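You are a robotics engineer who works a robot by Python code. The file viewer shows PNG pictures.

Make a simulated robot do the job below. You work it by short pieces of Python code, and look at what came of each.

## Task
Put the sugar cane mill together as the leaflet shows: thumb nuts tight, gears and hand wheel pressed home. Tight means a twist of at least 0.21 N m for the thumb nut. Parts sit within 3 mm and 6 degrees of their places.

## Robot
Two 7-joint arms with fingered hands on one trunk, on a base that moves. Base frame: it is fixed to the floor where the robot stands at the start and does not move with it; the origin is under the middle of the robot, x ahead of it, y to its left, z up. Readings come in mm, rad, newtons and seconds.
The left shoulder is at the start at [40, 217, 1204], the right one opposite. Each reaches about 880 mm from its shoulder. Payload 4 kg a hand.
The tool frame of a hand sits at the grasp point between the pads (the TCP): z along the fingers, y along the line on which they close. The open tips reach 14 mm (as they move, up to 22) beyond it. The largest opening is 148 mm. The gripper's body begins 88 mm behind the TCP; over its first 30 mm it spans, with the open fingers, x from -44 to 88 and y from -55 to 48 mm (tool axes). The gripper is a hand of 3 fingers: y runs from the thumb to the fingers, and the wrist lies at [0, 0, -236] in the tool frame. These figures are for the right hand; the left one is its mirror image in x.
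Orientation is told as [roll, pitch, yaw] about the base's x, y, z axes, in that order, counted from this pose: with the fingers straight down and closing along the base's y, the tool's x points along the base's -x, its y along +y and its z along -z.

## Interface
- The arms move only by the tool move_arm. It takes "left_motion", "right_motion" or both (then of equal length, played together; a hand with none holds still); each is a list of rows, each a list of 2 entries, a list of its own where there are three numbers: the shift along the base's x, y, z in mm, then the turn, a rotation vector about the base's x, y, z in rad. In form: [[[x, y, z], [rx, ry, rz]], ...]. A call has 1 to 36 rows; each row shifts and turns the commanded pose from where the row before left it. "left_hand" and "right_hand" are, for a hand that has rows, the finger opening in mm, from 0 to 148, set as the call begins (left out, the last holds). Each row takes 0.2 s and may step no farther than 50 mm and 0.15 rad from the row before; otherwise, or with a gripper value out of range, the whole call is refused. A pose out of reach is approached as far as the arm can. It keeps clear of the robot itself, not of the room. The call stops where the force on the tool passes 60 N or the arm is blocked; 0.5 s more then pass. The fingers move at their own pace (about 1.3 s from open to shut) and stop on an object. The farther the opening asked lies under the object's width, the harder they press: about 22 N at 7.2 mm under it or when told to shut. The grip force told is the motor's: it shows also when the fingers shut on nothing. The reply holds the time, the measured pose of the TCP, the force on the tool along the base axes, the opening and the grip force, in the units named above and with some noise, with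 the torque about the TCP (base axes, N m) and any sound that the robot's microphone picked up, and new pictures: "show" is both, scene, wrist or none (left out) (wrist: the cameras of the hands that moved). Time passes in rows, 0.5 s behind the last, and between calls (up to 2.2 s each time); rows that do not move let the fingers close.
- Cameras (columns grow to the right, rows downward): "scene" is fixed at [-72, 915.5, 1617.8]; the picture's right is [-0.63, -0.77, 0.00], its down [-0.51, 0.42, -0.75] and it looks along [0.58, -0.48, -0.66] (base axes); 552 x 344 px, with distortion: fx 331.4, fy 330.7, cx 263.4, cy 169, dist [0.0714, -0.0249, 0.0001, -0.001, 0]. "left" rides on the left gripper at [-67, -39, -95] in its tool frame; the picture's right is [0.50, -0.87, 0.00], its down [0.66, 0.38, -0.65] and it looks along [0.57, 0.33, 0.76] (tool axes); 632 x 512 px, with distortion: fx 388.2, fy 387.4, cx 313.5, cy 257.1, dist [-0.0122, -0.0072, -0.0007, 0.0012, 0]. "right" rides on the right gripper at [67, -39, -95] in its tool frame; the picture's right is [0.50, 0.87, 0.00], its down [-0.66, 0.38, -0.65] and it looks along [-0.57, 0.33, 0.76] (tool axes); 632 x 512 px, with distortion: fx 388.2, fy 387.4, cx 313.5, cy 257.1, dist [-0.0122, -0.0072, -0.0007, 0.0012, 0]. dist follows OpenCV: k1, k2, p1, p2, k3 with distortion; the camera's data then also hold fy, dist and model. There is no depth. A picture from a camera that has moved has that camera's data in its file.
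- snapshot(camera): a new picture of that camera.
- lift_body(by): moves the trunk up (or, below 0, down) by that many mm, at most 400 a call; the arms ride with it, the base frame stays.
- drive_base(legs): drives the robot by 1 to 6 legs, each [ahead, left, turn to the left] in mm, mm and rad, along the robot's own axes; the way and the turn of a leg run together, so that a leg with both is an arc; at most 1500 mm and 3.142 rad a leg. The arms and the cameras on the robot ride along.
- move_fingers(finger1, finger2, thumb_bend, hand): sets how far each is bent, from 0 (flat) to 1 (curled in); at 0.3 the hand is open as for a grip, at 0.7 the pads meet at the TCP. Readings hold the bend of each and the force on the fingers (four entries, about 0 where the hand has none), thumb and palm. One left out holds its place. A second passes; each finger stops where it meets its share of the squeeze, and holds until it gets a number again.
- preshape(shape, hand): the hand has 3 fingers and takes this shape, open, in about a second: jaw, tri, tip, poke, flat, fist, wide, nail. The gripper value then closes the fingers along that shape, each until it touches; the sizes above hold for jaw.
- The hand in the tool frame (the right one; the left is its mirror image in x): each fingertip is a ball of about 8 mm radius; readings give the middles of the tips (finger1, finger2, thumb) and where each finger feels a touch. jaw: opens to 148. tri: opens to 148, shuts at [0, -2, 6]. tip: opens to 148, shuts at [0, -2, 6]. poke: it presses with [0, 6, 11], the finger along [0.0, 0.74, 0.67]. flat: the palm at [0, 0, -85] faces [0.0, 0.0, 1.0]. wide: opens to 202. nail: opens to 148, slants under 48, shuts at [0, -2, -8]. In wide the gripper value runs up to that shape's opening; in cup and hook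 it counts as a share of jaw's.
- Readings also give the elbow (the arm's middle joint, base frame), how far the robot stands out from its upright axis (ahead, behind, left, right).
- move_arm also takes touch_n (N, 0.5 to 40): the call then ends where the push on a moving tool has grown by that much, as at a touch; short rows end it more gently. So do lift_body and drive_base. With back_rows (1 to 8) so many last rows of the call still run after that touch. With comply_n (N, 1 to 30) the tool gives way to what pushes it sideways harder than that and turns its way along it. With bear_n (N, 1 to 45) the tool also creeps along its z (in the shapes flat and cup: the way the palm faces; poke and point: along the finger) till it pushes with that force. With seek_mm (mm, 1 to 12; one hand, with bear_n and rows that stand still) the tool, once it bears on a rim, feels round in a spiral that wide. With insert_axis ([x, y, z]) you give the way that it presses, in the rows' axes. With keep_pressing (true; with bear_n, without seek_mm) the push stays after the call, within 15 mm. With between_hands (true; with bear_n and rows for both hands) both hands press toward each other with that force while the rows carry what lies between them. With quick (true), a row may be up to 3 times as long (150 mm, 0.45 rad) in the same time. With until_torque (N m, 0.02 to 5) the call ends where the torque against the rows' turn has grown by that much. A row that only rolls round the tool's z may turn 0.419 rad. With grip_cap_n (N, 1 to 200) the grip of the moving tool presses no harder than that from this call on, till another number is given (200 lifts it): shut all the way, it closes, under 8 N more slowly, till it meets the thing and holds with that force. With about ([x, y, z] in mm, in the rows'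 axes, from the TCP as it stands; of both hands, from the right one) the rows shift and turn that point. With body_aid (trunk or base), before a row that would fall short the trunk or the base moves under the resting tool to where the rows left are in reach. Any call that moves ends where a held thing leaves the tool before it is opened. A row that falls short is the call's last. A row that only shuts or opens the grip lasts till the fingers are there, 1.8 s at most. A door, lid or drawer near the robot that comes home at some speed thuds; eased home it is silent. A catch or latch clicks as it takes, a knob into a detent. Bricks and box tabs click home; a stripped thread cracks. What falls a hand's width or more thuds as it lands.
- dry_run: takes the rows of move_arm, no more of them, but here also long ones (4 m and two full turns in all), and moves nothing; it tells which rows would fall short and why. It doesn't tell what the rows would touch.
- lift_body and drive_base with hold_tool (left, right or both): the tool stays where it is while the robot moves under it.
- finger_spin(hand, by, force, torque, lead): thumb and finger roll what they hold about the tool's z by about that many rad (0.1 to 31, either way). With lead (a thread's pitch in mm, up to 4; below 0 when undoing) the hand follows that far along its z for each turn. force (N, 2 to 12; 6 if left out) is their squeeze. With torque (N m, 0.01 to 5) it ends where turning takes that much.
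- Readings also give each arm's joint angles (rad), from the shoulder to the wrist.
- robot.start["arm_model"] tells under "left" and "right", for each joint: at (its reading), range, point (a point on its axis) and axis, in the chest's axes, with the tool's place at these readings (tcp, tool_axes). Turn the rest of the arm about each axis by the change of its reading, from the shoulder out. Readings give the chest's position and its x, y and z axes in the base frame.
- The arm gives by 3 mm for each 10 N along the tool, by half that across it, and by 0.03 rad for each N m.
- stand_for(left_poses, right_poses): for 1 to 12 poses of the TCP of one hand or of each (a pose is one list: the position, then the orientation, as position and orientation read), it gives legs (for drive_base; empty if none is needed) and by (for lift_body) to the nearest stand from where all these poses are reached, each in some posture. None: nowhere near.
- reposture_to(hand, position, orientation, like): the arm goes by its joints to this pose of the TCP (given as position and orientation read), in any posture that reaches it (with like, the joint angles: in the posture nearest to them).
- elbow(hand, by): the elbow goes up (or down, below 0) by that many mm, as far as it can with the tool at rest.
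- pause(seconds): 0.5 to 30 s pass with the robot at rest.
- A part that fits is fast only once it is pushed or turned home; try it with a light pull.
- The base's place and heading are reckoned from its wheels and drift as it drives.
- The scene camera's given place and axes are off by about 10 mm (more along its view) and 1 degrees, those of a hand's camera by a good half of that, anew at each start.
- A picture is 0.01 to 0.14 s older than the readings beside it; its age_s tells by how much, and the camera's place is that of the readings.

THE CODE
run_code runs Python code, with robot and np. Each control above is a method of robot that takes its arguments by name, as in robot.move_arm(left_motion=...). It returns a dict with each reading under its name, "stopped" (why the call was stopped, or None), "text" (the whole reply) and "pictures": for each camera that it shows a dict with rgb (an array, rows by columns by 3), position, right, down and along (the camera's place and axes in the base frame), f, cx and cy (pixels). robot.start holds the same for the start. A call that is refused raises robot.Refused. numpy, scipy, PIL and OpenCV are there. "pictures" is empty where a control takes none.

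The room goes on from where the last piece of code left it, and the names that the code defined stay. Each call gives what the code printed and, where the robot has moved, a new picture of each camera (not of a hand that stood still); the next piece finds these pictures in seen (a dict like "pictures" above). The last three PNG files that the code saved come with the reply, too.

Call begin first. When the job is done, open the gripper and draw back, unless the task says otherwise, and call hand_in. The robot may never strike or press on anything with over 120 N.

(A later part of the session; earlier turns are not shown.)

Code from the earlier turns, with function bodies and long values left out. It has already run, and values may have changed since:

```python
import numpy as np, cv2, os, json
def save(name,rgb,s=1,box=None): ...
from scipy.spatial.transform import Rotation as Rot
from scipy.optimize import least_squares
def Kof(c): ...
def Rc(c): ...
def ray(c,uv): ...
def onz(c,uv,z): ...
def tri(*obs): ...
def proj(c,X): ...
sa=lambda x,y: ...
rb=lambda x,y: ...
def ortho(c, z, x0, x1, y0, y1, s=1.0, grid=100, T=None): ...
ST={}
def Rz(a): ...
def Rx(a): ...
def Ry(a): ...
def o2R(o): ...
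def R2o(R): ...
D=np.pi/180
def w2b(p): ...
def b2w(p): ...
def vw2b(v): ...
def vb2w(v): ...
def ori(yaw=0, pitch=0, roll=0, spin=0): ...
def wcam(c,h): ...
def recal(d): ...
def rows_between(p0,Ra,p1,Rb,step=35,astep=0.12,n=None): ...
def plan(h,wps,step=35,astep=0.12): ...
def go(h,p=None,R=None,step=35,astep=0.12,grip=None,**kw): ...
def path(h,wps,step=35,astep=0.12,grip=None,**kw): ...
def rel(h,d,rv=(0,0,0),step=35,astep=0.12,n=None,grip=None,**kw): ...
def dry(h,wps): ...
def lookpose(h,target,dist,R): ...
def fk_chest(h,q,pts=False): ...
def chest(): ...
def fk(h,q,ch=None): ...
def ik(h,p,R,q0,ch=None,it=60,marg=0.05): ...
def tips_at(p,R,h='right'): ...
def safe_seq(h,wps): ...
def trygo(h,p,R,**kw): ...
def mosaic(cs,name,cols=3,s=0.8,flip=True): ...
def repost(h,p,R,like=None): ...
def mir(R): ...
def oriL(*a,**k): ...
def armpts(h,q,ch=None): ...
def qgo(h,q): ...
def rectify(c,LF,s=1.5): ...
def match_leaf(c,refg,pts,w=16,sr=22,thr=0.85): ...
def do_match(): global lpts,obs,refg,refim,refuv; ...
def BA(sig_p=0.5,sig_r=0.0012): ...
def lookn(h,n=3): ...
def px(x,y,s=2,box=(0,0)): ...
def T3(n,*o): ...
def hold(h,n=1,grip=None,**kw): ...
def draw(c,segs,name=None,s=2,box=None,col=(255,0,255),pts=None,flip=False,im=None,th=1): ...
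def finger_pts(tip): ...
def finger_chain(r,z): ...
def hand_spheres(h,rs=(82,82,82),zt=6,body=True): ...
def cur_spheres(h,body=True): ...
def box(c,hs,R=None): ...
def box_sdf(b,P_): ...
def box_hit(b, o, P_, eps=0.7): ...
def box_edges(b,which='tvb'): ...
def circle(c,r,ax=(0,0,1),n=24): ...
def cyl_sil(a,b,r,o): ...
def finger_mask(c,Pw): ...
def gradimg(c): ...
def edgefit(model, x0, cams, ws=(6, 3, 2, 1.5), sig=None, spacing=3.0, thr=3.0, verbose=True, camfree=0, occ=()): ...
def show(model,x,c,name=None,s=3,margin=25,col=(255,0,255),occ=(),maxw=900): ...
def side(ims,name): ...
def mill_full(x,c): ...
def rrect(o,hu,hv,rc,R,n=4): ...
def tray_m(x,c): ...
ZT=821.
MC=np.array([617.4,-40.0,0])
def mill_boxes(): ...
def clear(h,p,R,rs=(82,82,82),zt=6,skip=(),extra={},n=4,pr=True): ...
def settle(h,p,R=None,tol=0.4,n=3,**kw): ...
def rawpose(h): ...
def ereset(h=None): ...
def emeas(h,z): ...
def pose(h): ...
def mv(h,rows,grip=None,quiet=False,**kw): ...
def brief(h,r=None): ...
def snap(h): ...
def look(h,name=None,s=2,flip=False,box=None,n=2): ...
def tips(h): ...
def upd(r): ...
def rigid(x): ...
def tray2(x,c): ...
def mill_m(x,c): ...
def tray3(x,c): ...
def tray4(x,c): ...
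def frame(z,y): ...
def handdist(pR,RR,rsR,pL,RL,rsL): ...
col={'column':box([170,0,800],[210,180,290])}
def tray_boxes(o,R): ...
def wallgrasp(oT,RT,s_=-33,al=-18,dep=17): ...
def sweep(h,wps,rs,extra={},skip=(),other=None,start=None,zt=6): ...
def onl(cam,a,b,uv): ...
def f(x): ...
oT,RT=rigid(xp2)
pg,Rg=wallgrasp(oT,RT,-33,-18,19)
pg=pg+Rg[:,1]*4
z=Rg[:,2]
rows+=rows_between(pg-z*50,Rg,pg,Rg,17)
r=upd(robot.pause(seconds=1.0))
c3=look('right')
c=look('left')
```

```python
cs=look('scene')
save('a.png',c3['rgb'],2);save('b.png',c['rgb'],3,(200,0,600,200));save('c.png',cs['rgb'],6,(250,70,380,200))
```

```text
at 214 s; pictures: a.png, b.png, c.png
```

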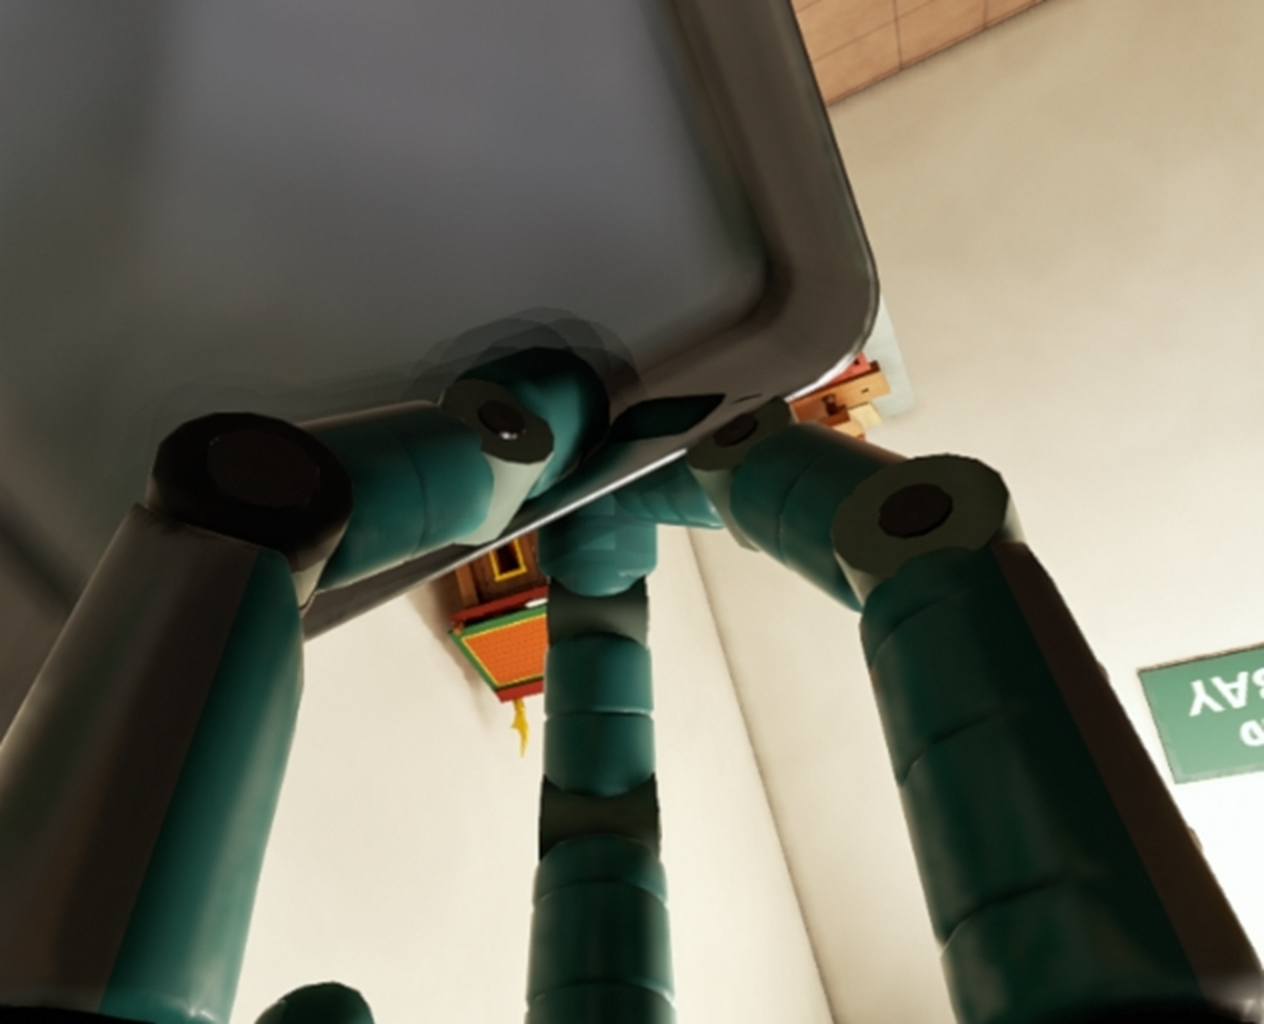

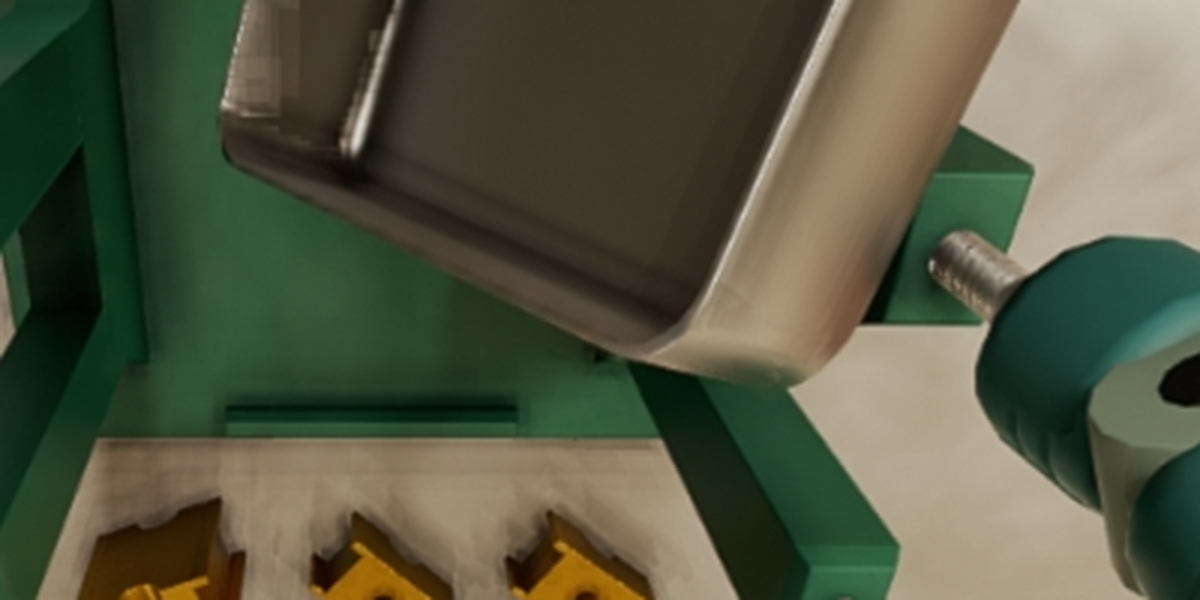

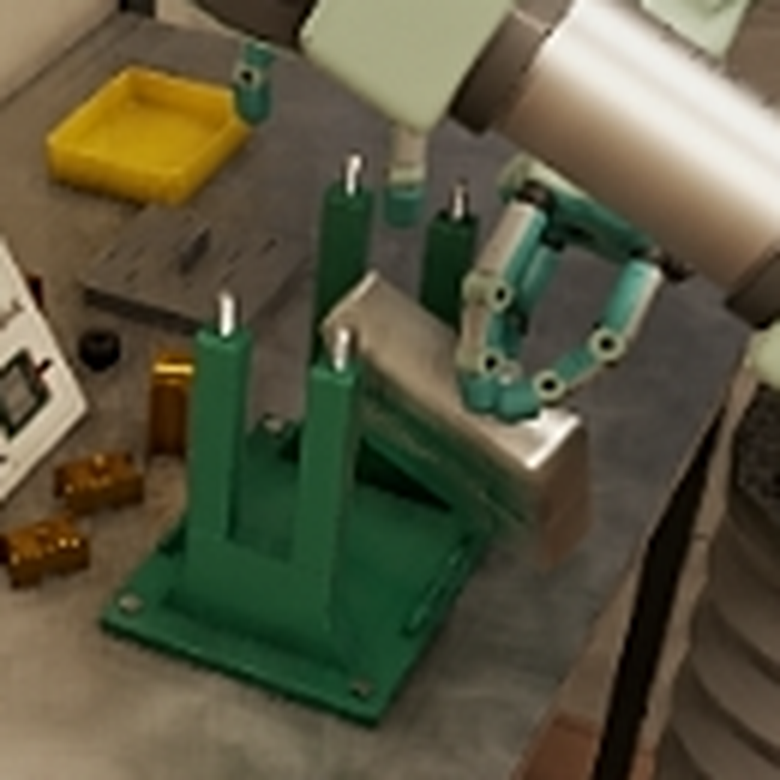

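```python
pR,RR=pose('right');pin=pR+RR@[0,-2,5]
def f(x):
    o,R=rigid(x);L=lambda a,b,z=0:o+R@[a,b,z];r=[]
    for uv in[(790,0),(872,260)]: r.append(onl(c3,L(-75,-60),L(-75,60),px(*uv)))
    for uv in[(310,637),(830,378)]: r.append(onl(c3,L(-60,72),L(60,72),px(*uv)))
    q=lambda a,b:px(a,b,3,(200,0))
    for uv in[(243,0),(222,110)]: r.append(onl(c,L(60,-73),L(-60,-73),q(*uv)))
    for uv in[(260,185),(600,345)]: r.append(onl(c,L(75,-60),L(75,60),q(*uv)))
    for uv in[(835,0),(715,280)]: r.append(onl(c,L(-60,72),L(60,72),q(*uv)))
    return r
s=least_squares(f,[530,-20,990,60,-20,-20]);print(s.x,np.round(s.fun,1))
xp3=s.x;oT,RT=rigid(xp3);print(RT,'pinch in tray',RT.T@(pin-oT),[(oT+RT@[a*72,b*70,zz]).round() for a in(1,-1) for b in(1,-1) for zz in(0,-36)])
print('tray axes in tool',RR.T@RT)
side([show(tray4,xp3,c3,maxw=600),show(tray4,xp3,c,maxw=600)],'a.png')
```

```text
[521.513 -20.128 990.956  60.193  -9.856 -16.821] [-0.6  0.7 -0.1 -0.  -0.3  0.5  0.5 -0.5  0.   0.2]
[[ 0.943  0.002 -0.333]
 [-0.285  0.519 -0.806]
 [ 0.171  0.855  0.49 ]] pinch in tray [-31.861  71.02  -17.829] [array([ 590.,   -4., 1063.]), array([ 602.,   25., 1045.]), array([589., -77., 943.]), array([601., -48., 926.]), array([ 454.,   37., 1038.]), array([ 466.,   66., 1021.]), array([453., -36., 919.]), array([465.,  -7., 901.])]
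tray axes in tool [[-0.78  -0.53   0.333]
 [-0.576  0.816 -0.051]
 [-0.245 -0.232 -0.941]]
at 214 s; pictures: a.png
```

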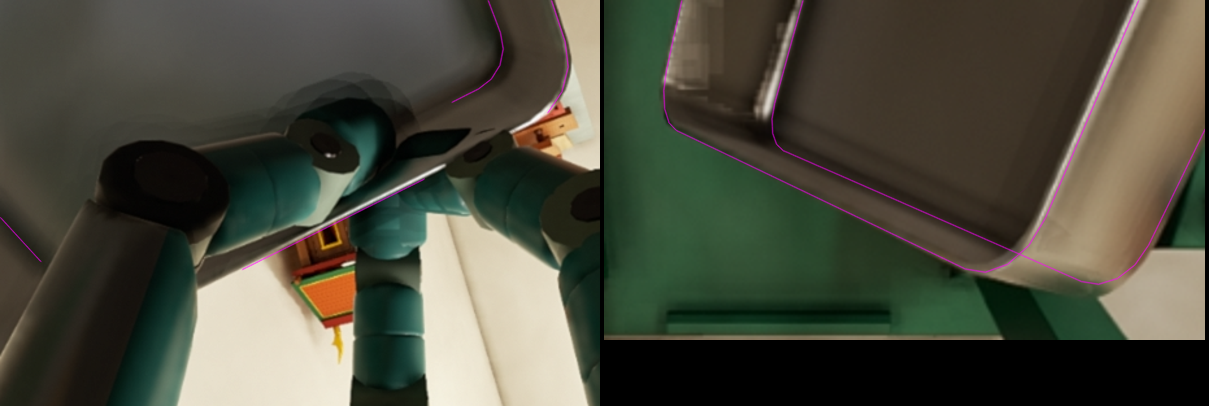

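```python
path('left',[([620,-30,1180],None),([640,300,1200],oriL(20))],step=45)
pR,RR=pose('right')
wps=[(pR+[10,-20,20],None),([560,0,1150],None),([590,-10,1215],None),([600,-330,1215],None),([600,-330,1000],None)]
print(safe_seq('right',wps));brief('right');tips('right')
```

```text
l t=217 p=[ 639.3  300.8 1200.8] o=[ -0.2   0.3 160.2] F=[ 0.2  0.9 -0.8] T=[-0.01  0.02 -0.01] gap=127.6 gf=0.1 ff=[0.1 0.  0.1 0. ] q=[ 2.34  0.82 -2.    1.63 -1.79  2.11  1.24]
every row is in reach
r t=217 p=[ 496.1   37.9 1042.1] o=[ 39.2 -25.   20.7] F=[ 0.1 -0.8 -0.1] T=[ 0.08  0.04 -0.02] gap=2.2 gf=22.3 ff=[ 2.1  0.2 26.3  0. ] q=[ 1.61  0.6  -1.61  2.47 -2.23  0.96  2.82]
  tips r [6.1 8.5 8.7] z [3.1 5.1 6.4] bend [0.72, 0.71, 0.69] {'right_touch': [[19.5, 8.1, -7.1], None, [-2.1, -5.9, 4.7]]}
at 217 s; pictures: scene, left
```

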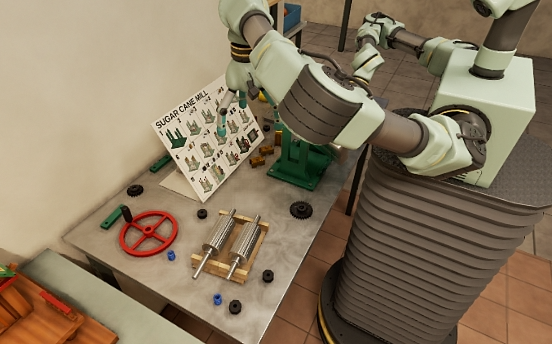

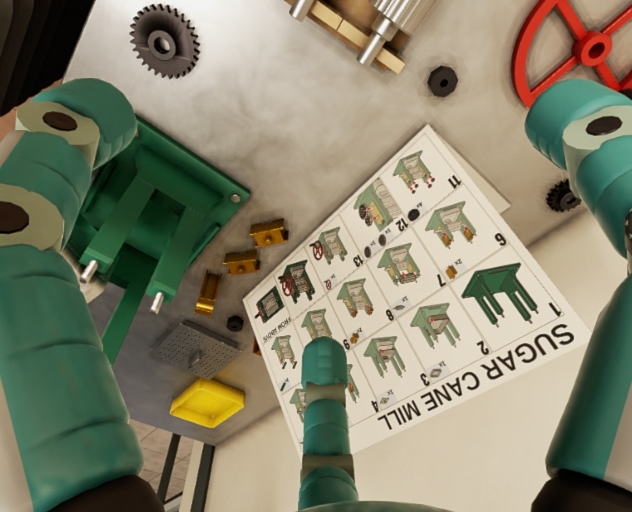

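```python
go('right',pR+[10,-25,20],step=8);tips('right')
c3=look('right')
```

```text
r t=219 p=[ 506.    13.2 1062.6] o=[ 39.  -25.   20.4] F=[-0.1  0.4 -2.4] T=[0.08 0.1  0.  ] gap=2.8 gf=22.4 ff=[ 1.7  0.  27.3  0.1] q=[ 1.62  0.7  -1.53  2.46 -2.06  0.99  2.67]
  tips r [5.2 8.  8.7] z [3.7 4.8 6.4] bend [0.72, 0.71, 0.69] {'right_touch': [[20.5, 7.8, -6.4], None, [-1.8, -6.4, 4.9]]}
at 219 s; pictures: scene, right
```

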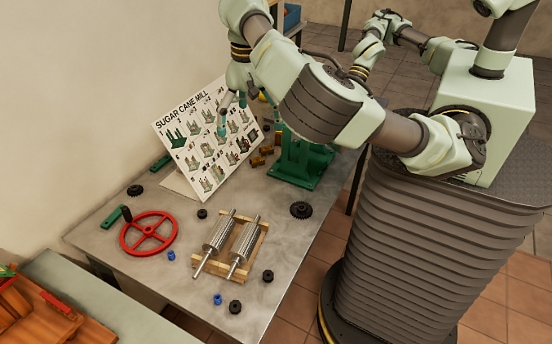

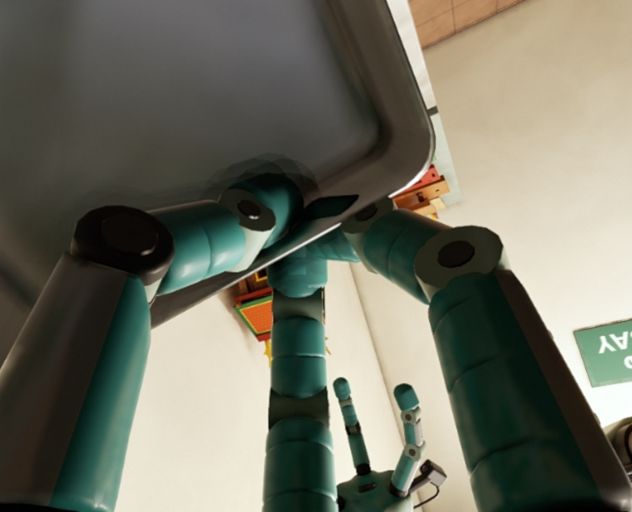

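```python
r=path('right',[([525,13,1140],None),([545,10,1215],None),([600,-330,1215],None),([590,-300,1000],None)],step=18);tips('right')
c3=look('right')
```

```text
r t=230 p=[ 590.  -301.1 1000.7] o=[ 39.  -25.   20.4] F=[ 0.7 -0.7 -2.1] T=[0.05 0.09 0.  ] gap=2.2 gf=22.0 ff=[ 0.8  0.1 28.9  0.1] q=[ 1.37  1.37 -1.48  1.86 -1.28  1.28  0.98]
  tips r [5.5 7.4 8.7] z [3.3 4.5 6.4] bend [0.72, 0.71, 0.69] {'right_touch': [[19.7, 6.3, -8.2], None, [-2.5, -5.6, 5.2]]}
at 230 s; pictures: scene, right
```

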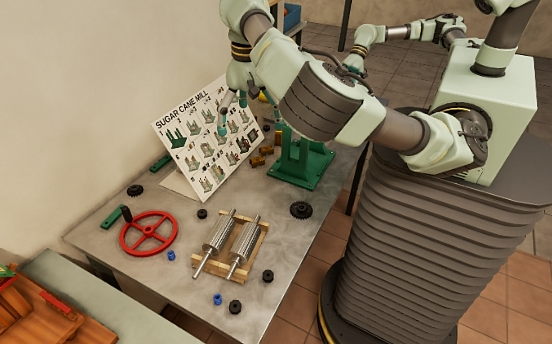

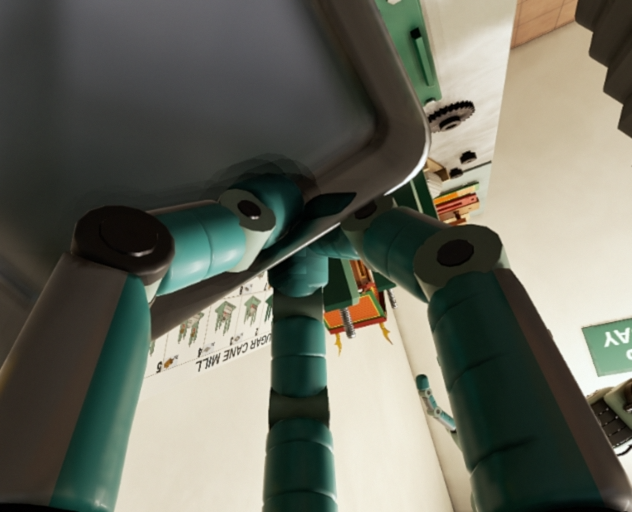

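```python
Rin=RR.T@RT;pin_=RR.T@(oT-pR)
def hand_for(o,R,Rin=None,pin_=None):
    Rh=R@Rin.T;return o-Rh@pin_,Rh
wps=[]
for ph,zz in[(55,25),(45,6),(30,4),(15,3),(3,3)]:
    R=Rx(ph*D);o=np.array([610,-440,ZT+zz])-R@[0,-71,-36];wps.append(hand_for(o,R,Rin,pin_))
    print(ph,wps[-1][0].round(),wps[-1][1][:,2])
sweep('right',wps,(8,8,8));print(safe_seq('right',wps))
```

```text
55 [ 578. -376.  978.] [-0.244  0.638 -0.73 ]
45 [ 578. -354.  946.] [-0.244  0.501 -0.83 ]
30 [ 578. -326.  917.] [-0.244  0.269 -0.932]
15 [ 578. -306.  883.] [-0.244  0.019 -0.97 ]
3 [ 578. -297.  854.] [-0.244 -0.183 -0.952]
[(136.9, 'table', 'th', 1.0), (106.7, 'table', 'th', 1.0), (79.1, 'table', 'th', 1.0), (46.9, 'table', 'th', 1.0), (17.0, 'table', 'f2', 1.0)]
every row is in reach
at 230 s; pictures: scene
```

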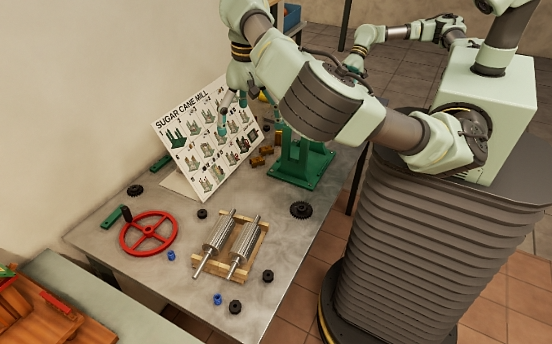

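```python
for w in wps:
    r=go('right',*w,step=10,astep=0.07,touch_n=10)
    if r['stopped']: break
tips('right')
c3=look('right')
```

```text
r t=234 p=[ 577.7 -375.9  977.6] o=[ 41.1 -14.   36.4] F=[-0.5 -0.3 -3.1] T=[ 0.04  0.07 -0.01] gap=2.1 gf=22.4 ff=[ 0.4  0.1 28.5  0.1] q=[ 1.44  1.23 -1.59  1.43 -1.47  1.91  0.37]
r t=236 p=[ 577.5 -353.7  945.7] o=[33.1 -8.5 38. ] F=[-0.3  0.1 -2.7] T=[0.06 0.09 0.04] gap=2.6 gf=22.8 ff=[ 1.8  0.1 26.   0.1] q=[ 1.43  1.2  -1.6   1.59 -1.58  1.77  0.62]
r t=238 p=[ 578.3 -326.5  917.4] o=[21.3  1.9 39. ] F=[ 0.2  0.  -3. ] T=[ 0.1   0.09 -0.04] gap=2.6 gf=21.8 ff=[ 1.   0.  25.9  0. ] q=[ 1.46  1.09 -1.65  1.74 -1.82  1.75  0.95]
r t=240 p=[ 578.3 -305.7  883.6] o=[ 9.6 10.4 37.6] F=[-0.1 -0.1 -1.4] T=[ 0.12  0.03 -0.03] gap=2.8 gf=22.4 ff=[ 0.6  0.  25.5  0. ] q=[ 1.46  0.96 -1.75  1.83 -2.05  1.77  1.23]
r t=243 p=[ 578.2 -296.5  854. ] o=[-0.7 18.1 34.8] F=[ 0.3 -0.6 -1.4] T=[0.11 0.02 0.04] gap=2.4 gf=22.1 ff=[ 0.6  0.1 24.   0. ] q=[ 1.45  0.81 -1.85  1.82 -2.22  1.85  1.4 ]
  tips r [5.2 8.1 8.7] z [2.9 4.5 6.4] bend [0.72, 0.71, 0.69] {'right_touch': [[21.4, 7.3, -7.9], None, [-2.3, -7.2, 4.3]]}
at 243 s; pictures: scene, right
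```

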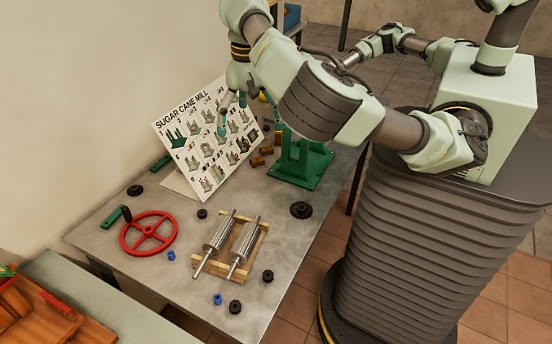

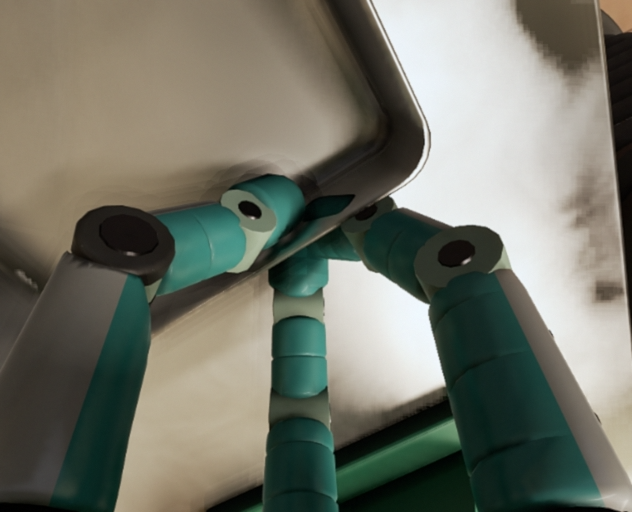

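```python
r=rel('right',[0,0,-14],step=2,touch_n=4)
hold('right',2,45);tips('right')
p,R=pose('right')
path('right',[(p+[0,0,15],None),(p+[0,-10,90],None),([590,-370,1010],ori(0,20,0,-30))],step=20)
c3=look('right')
xt=edgefit(tray2,[610,-368,857,0,0,0,75,73,2.5],[c3],ws=(12,6,3,1.5),sig=[20,20,.5,.01,.01,10,.5,.5,.3]);show(tray2,xt,c3,'a.png')
```

```text
r t=245 p=[ 578.3 -296.6  847.2] o=[-0.6 18.  34.9] F=[-0.1  0.1 -0.6] T=[ 0.09 -0.02  0.02] gap=2.8 gf=22.0 ff=[ 0.6  0.1 24.7  0. ] q=[ 1.44  0.81 -1.85  1.81 -2.22  1.84  1.4 ]
  STOPPED: stopped in row 6 (right hand): the force on the tool changed by as much as was asked; the commanded pose now lies on the row's line, as far along as the tool go
r t=247 p=[ 578.2 -296.7  847.2] o=[-0.7 18.1 34.8] F=[-0.4 -0.1 -0.2] T=[ 0.02 -0.01  0.  ] gap=45.8 gf=0.1 ff=[0.3 0.  0.1 0. ] q=[ 1.44  0.81 -1.85  1.81 -2.22  1.84  1.4 ]
  tips r [33.5 29.6 31.1] z [5.2 5.6 6.2] bend [0.57, 0.58, 0.58] {}
r t=250 p=[ 589.9 -370.3 1009.5] o=[-10.2  17.  -31.4] F=[ 0.5 -0.7  0.1] T=[-0.    0.02  0.01] gap=44.8 gf=0.0 ff=[0.  0.1 0.1 0. ] q=[ 1.74  1.   -1.73  1.66 -2.11  2.29  1.92]
fit [ 615.61 -371.01  856.97    0.     -0.      6.1    74.06   72.74    0.26] n/med px [(114, 0.63)]
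at 250 s; pictures: scene, right, a.png
```

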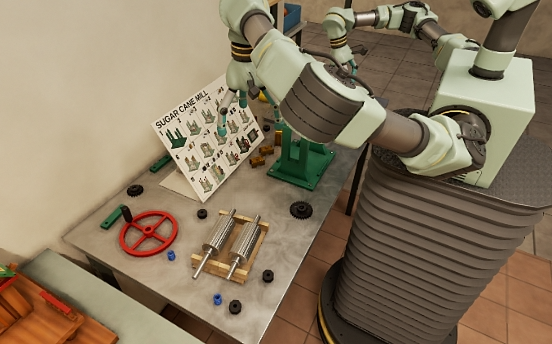

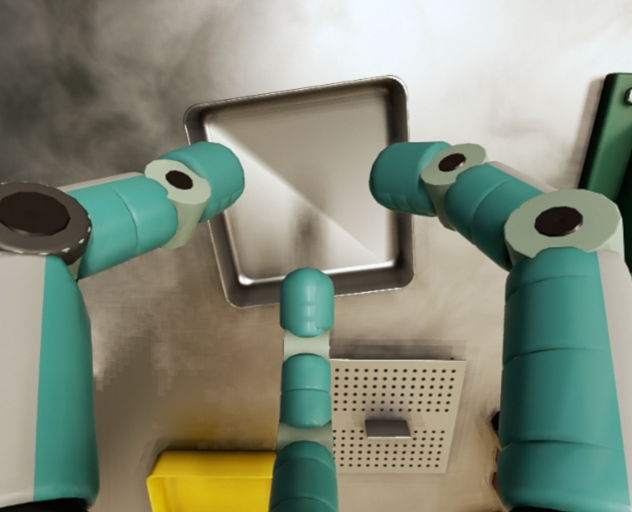

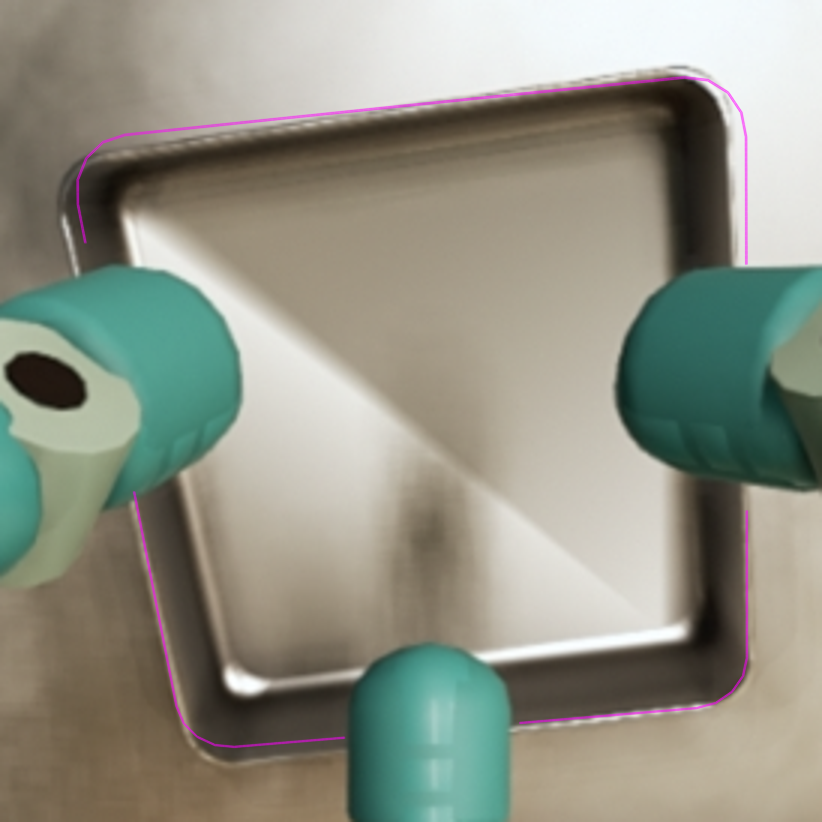

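```python
def tray1(x,c):
    o,R=rigid(x);return rrect(o,74.3,72.3,12,R),[]
xt=edgefit(tray1,[616,-373,857,0,0,9],[c3],ws=(6,3,1.5),sig=[20,20,.3,.01,.01,10]);show(tray1,xt,c3,'a.png',maxw=600)
oT,RT=rigid(xt)
Rg=ori(xt[5],0,0,-30);pg=oT+RT@[-73.7-2.5,0,-18+6]
Rf=ori(0,0,0,-30);pf=MC+[-76.2,0,831+18+6]
print(pg,pf)
wps=[(pg+[0,0,50],Rg),(pg,Rg),(pg+[0,0,250],Rf),(pf+[0,0,250],Rf),(pf,Rf)]
sweep('right',wps,(10,)*3,col);print(safe_seq('right',wps))
print(ik('right',pf,Rf,ST['right_joint angles']))
```

```text
fit [ 616.19 -372.95  858.54   -0.      0.      8.48] n/med px [(81, 0.16)]
[ 540.825 -384.178  846.537] [541.2 -40.  855. ]
[(61.0, 'table', 'f1', 1.0), (11.0, 'table', 'f1', 1.0), (11.0, 'table', 'f1', 0.0), (40.1, 'stud-1-1', 'f2', 0.74), (9.5, 'plate', 'f1', 1.0)]
every row is in reach
(array([ 1.081,  0.335, -1.381,  2.034, -2.783,  2.237,  2.897]), np.float64(0.0029360983241941466), np.float64(6.951490202474463e-06))
at 250 s; pictures: scene, a.png
```

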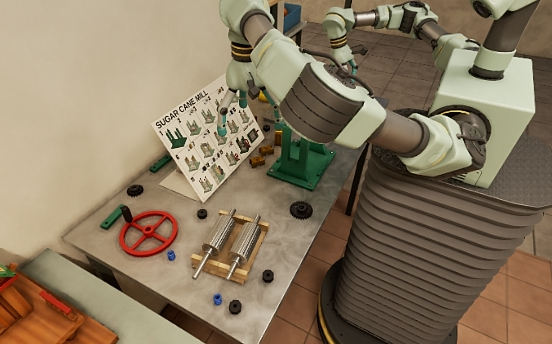

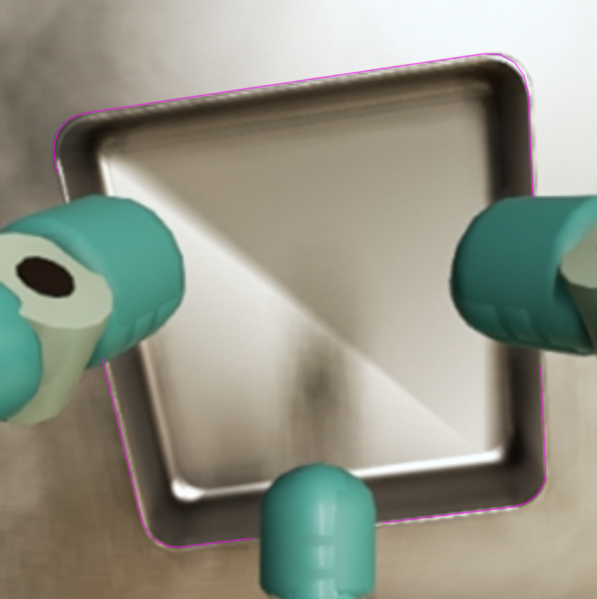

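```python
path('right',[(pg+[0,0,60],Rg),(pg+[0,0,30],Rg)],grip=42,quiet=True)
r=go('right',pg,Rg,step=8,touch_n=5)
hold('right',1,0,quiet=True);hold('right',5);tips('right')
rel('right',[0,0,25],step=5);tips('right')
c3=look('right','a.png',1.5)
```

```text
r t=254 p=[ 540.4 -384.1  846.7] o=[  0.    0.  -21.5] F=[ 0.6  0.3 -0.9] T=[ 0.03 -0.01 -0.02] gap=42.0 gf=0.2 ff=[0.1 0.  0.  0.1] q=[ 1.25  1.27 -1.64  2.06 -2.29  1.54  2.32]
r t=258 p=[ 540.5 -383.9  846.7] o=[ -0.1   0.1 -21.7] F=[ 0.2  0.3 -0.1] T=[ 0.04 -0.03  0.01] gap=2.3 gf=21.8 ff=[23.3 22.   0.1  0. ] q=[ 1.25  1.27 -1.63  2.06 -2.29  1.54  2.32]
  tips r [5.7 9.5 6.4] z [5.  5.7 4.8] bend [0.71, 0.69, 0.69] {'right_touch': [[2.1, 1.2, 4.8], [-3.3, 1.9, 5.8], None]}
r t=260 p=[ 540.2 -383.6  871.7] o=[ -0.1   0.2 -21.7] F=[-1.   0.2 -0.6] T=[0.02 0.09 0.01] gap=2.1 gf=21.5 ff=[ 0.  20.9  0.   0.1] q=[ 1.3   1.29 -1.61  2.09 -2.27  1.61  2.29]
  tips r [ 6.  10.3  6.4] z [4.9 5.4 4.8] bend [0.71, 0.69, 0.69] {'right_touch': [None, [-4.8, 2.2, 4.7], None]}
at 260 s; pictures: scene, right, a.png
```

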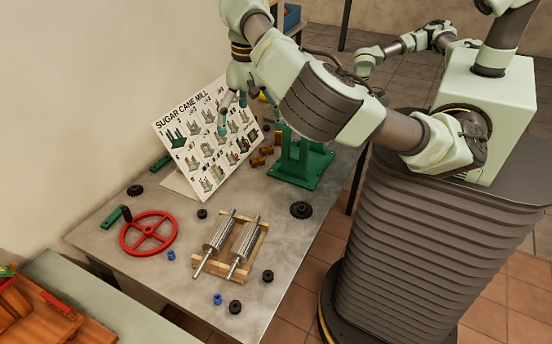

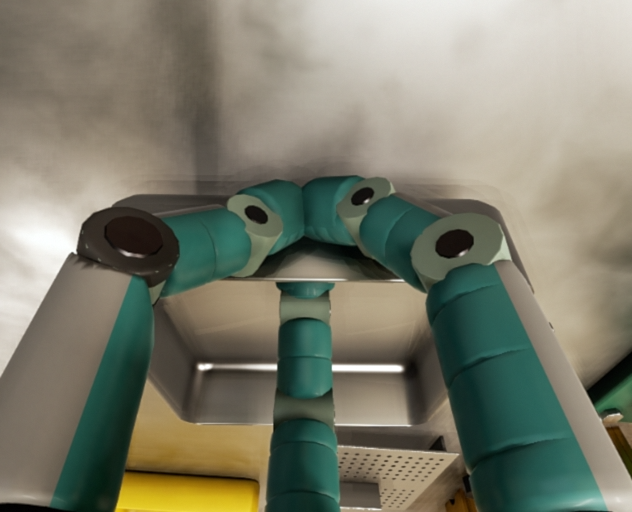

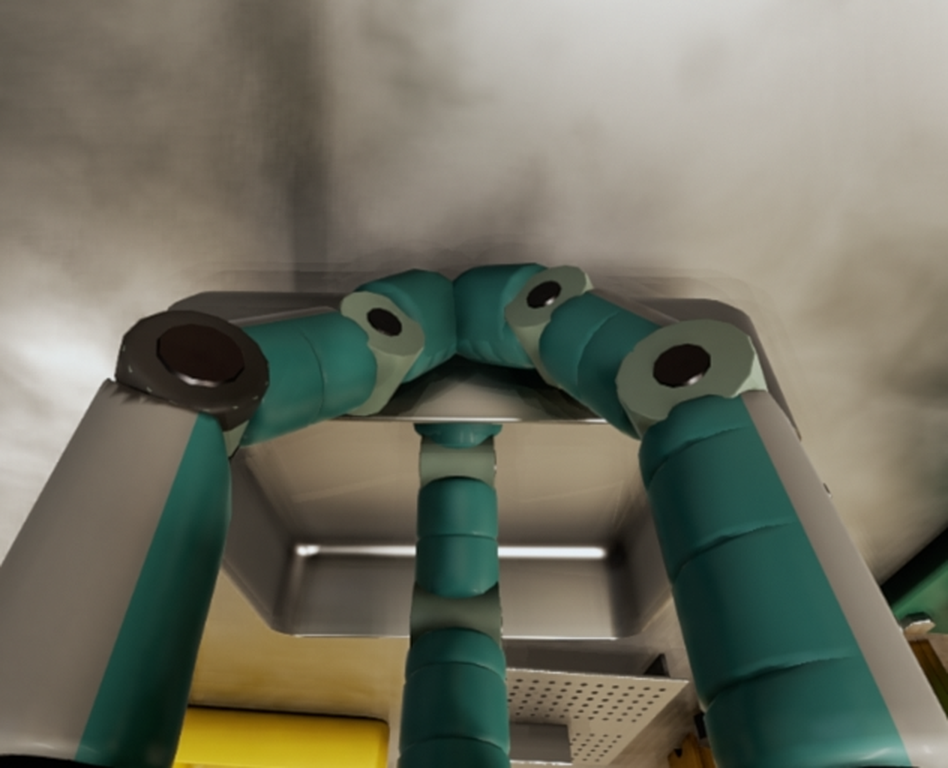

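```python
rel('right',[0,0,45],step=6);hold('right',5);tips('right')
c3=look('right');p,R=c3['tcp']
def tray_in(x,c):
    # x: pinch offset(3), roll,pitch,yaw
    R=Rot.from_euler('xyz',np.array(x[3:6])*D).as_matrix();o=np.array(x[:3])-R@[-73.7,0,-18];return rrect(o,74.3,72.3,12,R),[]
best=None
def f(x):
    R=Rot.from_euler('xyz',np.array(x[3:6])*D).as_matrix();o=np.array(x[:3])-R@[-73.7,0,-18];return o,R
ims=[]
for pit in(10,18,26):
    ims.append(show(tray_in,[*(p+Rz(8.5*D)@[2,0,-6]),0,pit,8.5],c3,maxw=500))
side(ims,'a.png')
```

```text
r t=262 p=[ 540.5 -383.5  916.9] o=[ -0.1   0.2 -21.7] F=[-0.3  0.6 -2.3] T=[-0.03  0.17  0.  ] gap=2.0 gf=22.2 ff=[ 0.1 21.   0.   0. ] q=[ 1.42  1.31 -1.57  2.13 -2.23  1.78  2.21]
r t=263 p=[ 540.5 -383.5  916.9] o=[ -0.1   0.2 -21.7] F=[ 0.2  0.1 -1.5] T=[-0.03  0.15  0.01] gap=2.0 gf=21.8 ff=[ 0.  21.   0.   0.1] q=[ 1.42  1.31 -1.57  2.13 -2.23  1.78  2.21]
  tips r [ 6.  10.3  6.4] z [4.9 5.4 4.8] bend [0.71, 0.69, 0.69] {'right_touch': [None, [-5.4, 2.4, 5.0], None]}
at 263 s; pictures: scene, right, a.png
```

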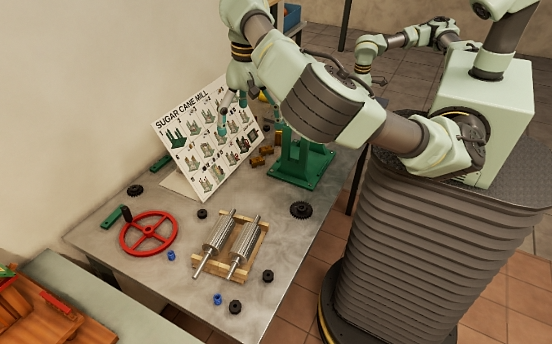

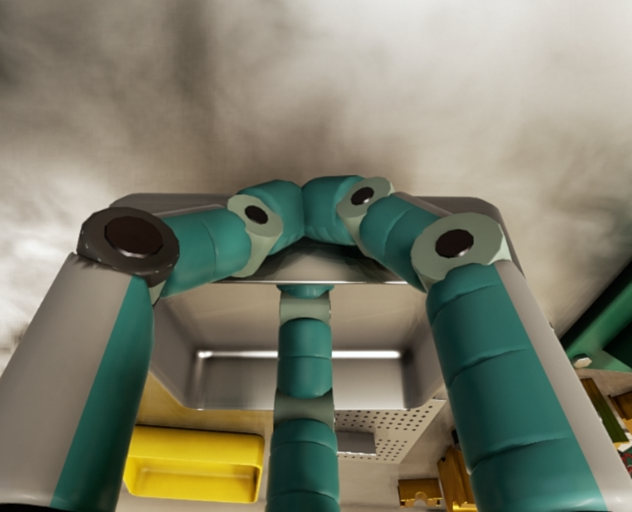

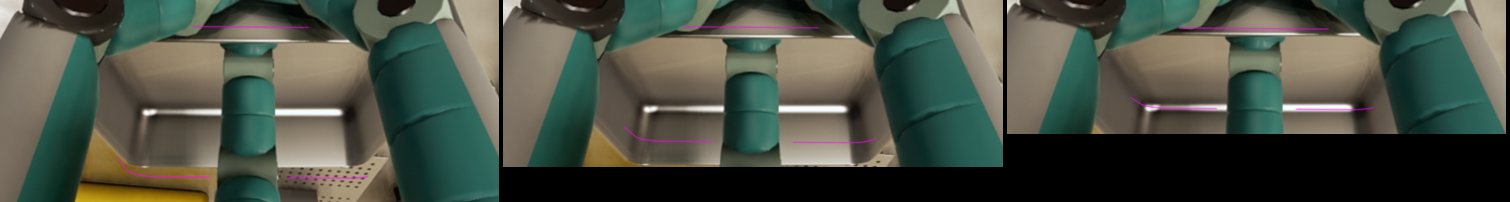

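```python
def tray_in(x,c):
    o,R=f(x);sg=rrect(o,74.6,72.6,12,R);sg=[s for s in sg]
    return sg,[]
xi=edgefit(tray_in,[*(p+Rz(8.5*D)@[2.5,0,-4]),0,13,8.5],[c3],ws=(10,5,2,1.5),sig=[2,2,2,5,10,5],spacing=1.5)
o,Rtr=f(xi);print('pinch rel',R.T@(xi[:3]-p));im=show(tray_in,xi,c3,maxw=900)
Rin=R.T@Rtr;pin_=R.T@(o-p)
Rf=Rz(-xi[5]*D)@R
pf=np.array([MC[0]-76,MC[1]-(Rf@pin_)[1],0]);print(pf,R2o(Rf)/D)
path('right',[([540,-380,1130],Rf),(pf+[0,0,1130],Rf)],step=20);tips('right')
c3=look('right')
side([im,show(mill_m,[*MC,0],c3,maxw=700)],'a.png')
```

```text
fit [ 545.63 -383.33  912.65   -1.13   13.55    6.86] n/med px [(52, 0.2)]
pinch rel [-4.45   2.238  4.283]
[541.4   -40.197   0.   ] [ -0.102   0.193 -28.525]
r t=269 p=[ 541.1  -40.2 1130.6] o=[ -0.1   0.2 -28.2] F=[-0.9  0.8 -2. ] T=[ 0.01  0.17 -0.02] gap=1.9 gf=21.8 ff=[ 0.  20.5  0.   0. ] q=[ 1.74  0.31 -1.2   1.99 -2.15  2.4   2.92]
  tips r [6.  9.7 6.4] z [4.9 6.6 4.8] bend [0.71, 0.69, 0.69] {'right_touch': [None, [-4.5, 1.4, 4.9], None]}
at 269 s; pictures: scene, right, a.png
```

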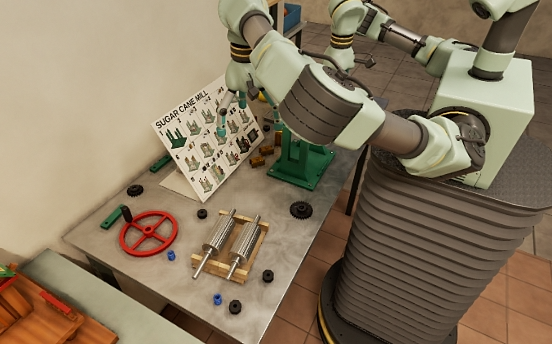

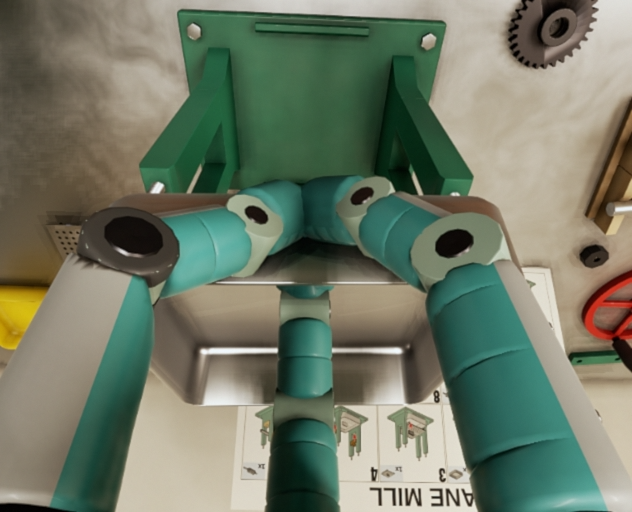

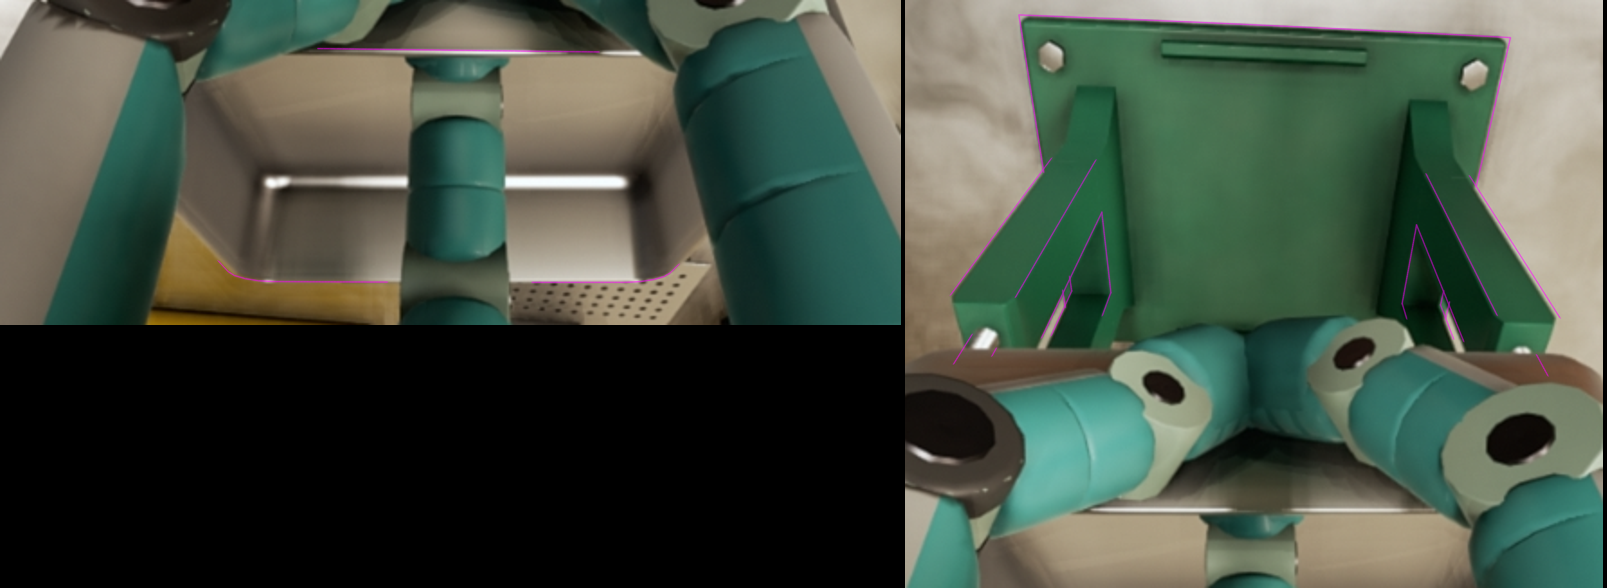

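```python
p,R=c3['tcp']
xm=edgefit(mill_m,[*MC,0],[c3],ws=(4,2,1.5),sig=[3,3,3,1],occ=list(tray_boxes(p+R@pin_,R@Rin).values()))
Rt_=R@Rin;x0=[*(p+R@pin_+Rt_@[-73.7,0,-18]),*(Rot.from_matrix(Rt_).as_euler('xyz')/D)]
xi=edgefit(tray_in,x0,[c3],ws=(5,2,1.5),sig=[1,1,1,3,5,3],spacing=1.5)
o,Rtr=f(xi);print('tray at posts',[(o+Rtr@[a,0,0]).round(1) for a in(-45,45)])
dv_=xm[1]-o[1]
rel('right',[0,dv_,0],quiet=True)
r=rel('right',[0,0,-50],step=10);
r=rel('right',[0,0,-120],step=5,touch_n=4)
c3=look('right')
```

```text
fit [618.44 -40.22  -0.92  -0.  ] n/med px [(241, 0.29)]
fit [ 546.22  -40.27 1126.23   -1.12   14.71    0.95] n/med px [(53, 0.27)]
tray at posts [array([ 578.5,  -39.4, 1136.4]), array([ 665.6,  -37.9, 1113.5])]
r t=272 p=[ 540.9  -41.9 1080.8] o=[ -0.1  -0.2 -28.7] F=[-0.3 -0.7 -2.6] T=[0.   0.16 0.01] gap=1.9 gf=22.1 ff=[ 0.  20.2  0.1  0.1] q=[ 1.64  0.32 -1.25  2.06 -2.22  2.34  2.98]
r t=277 p=[541.2 -41.6 960.9] o=[ -0.1  -0.2 -28.7] F=[-0.5  1.1 -1.7] T=[ 0.03  0.14 -0.02] gap=1.9 gf=21.8 ff=[ 0.  20.   0.1  0. ] q=[ 1.38  0.35 -1.38  2.13 -2.45  2.22  3.03]
at 277 s; pictures: scene, right
```

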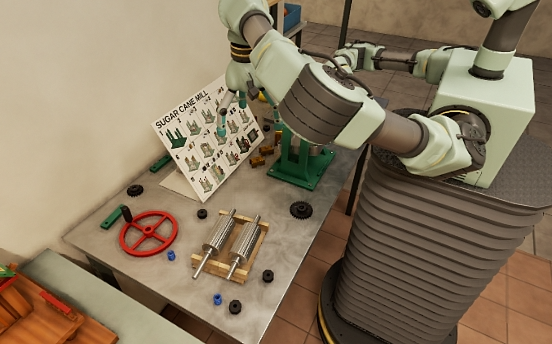

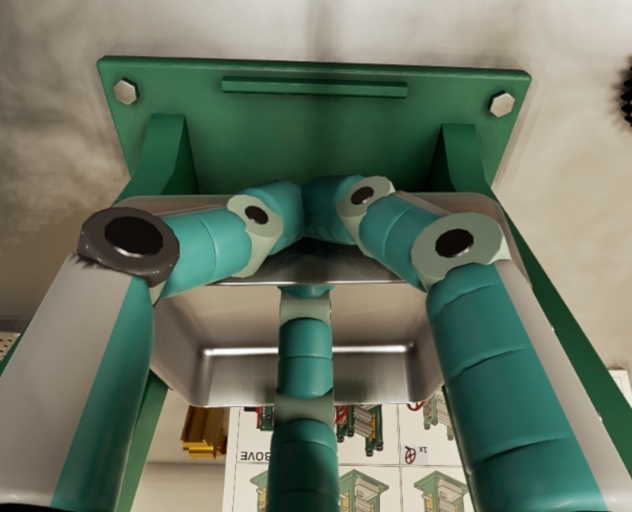

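```python
r=rel('right',[0,0,-60],step=5,touch_n=5)
if not r['stopped']: r=rel('right',[0,0,-50],step=2,touch_n=6)
tips('right');c3=look('right')
```

```text
r t=280 p=[541.4 -41.7 900.6] o=[ -0.1  -0.1 -28.7] F=[ 0.7 -0.5 -1.8] T=[0.03 0.15 0.  ] gap=1.9 gf=21.7 ff=[ 0.1 20.4  0.   0. ] q=[ 1.27  0.35 -1.44  2.1  -2.56  2.15  3.03]
r t=285 p=[541.  -41.4 859.1] o=[  0.   -0.4 -28.9] F=[-2.6  1.2 -0.1] T=[-0.01 -0.02 -0.03] gap=2.5 gf=22.4 ff=[ 0. 22.  0.  0.] q=[ 1.19  0.36 -1.49  2.07 -2.63  2.09  3.03]
  STOPPED: stopped in row 24 (right hand): the force on the tool changed by as much as was asked; the commanded pose now lies on the row's line, as far along as the tool g
  tips r [5.1 9.  6.8] z [3.8 5.5 5.7] bend [0.71, 0.7, 0.69] {'right_touch': [None, [-3.9, 2.4, 6.7], None]}
at 285 s; pictures: scene, right
```

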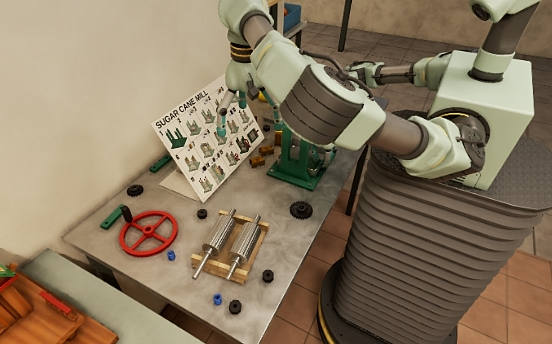

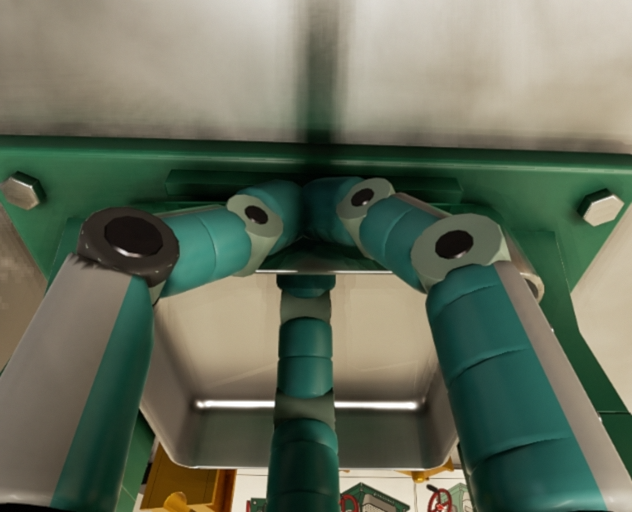

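```python
p,R=c3['tcp']
xi=edgefit(tray_in,[544,-41,855,0,0,0],[c3],ws=(8,4,2,1.5),sig=[2,2,2,3,5,3],spacing=1.5);print(f(xi)[0]);show(tray_in,xi,c3,'a.png')
r=rel('right',[-1,0,-4],step=1,touch_n=6)
```

```text
fit [543.95 -41.1  856.09  -0.79   0.02   1.23] n/med px [(51, 0.21)]
[617.631 -39.261 874.066]
r t=287 p=[540.4 -41.4 859.1] o=[  0.1  -0.2 -28.7] F=[-0.3 -1.1  0.7] T=[ 0.02 -0.06 -0.03] gap=2.5 gf=22.3 ff=[ 0.  22.6  0.1  0. ] q=[ 1.19  0.36 -1.49  2.07 -2.63  2.09  3.03]
  STOPPED: stopped in row 5 (right hand): the force on the tool changed by as much as was asked; the commanded pose now lies on the row's line, as far along as the tool go
at 287 s; pictures: scene, a.png
```

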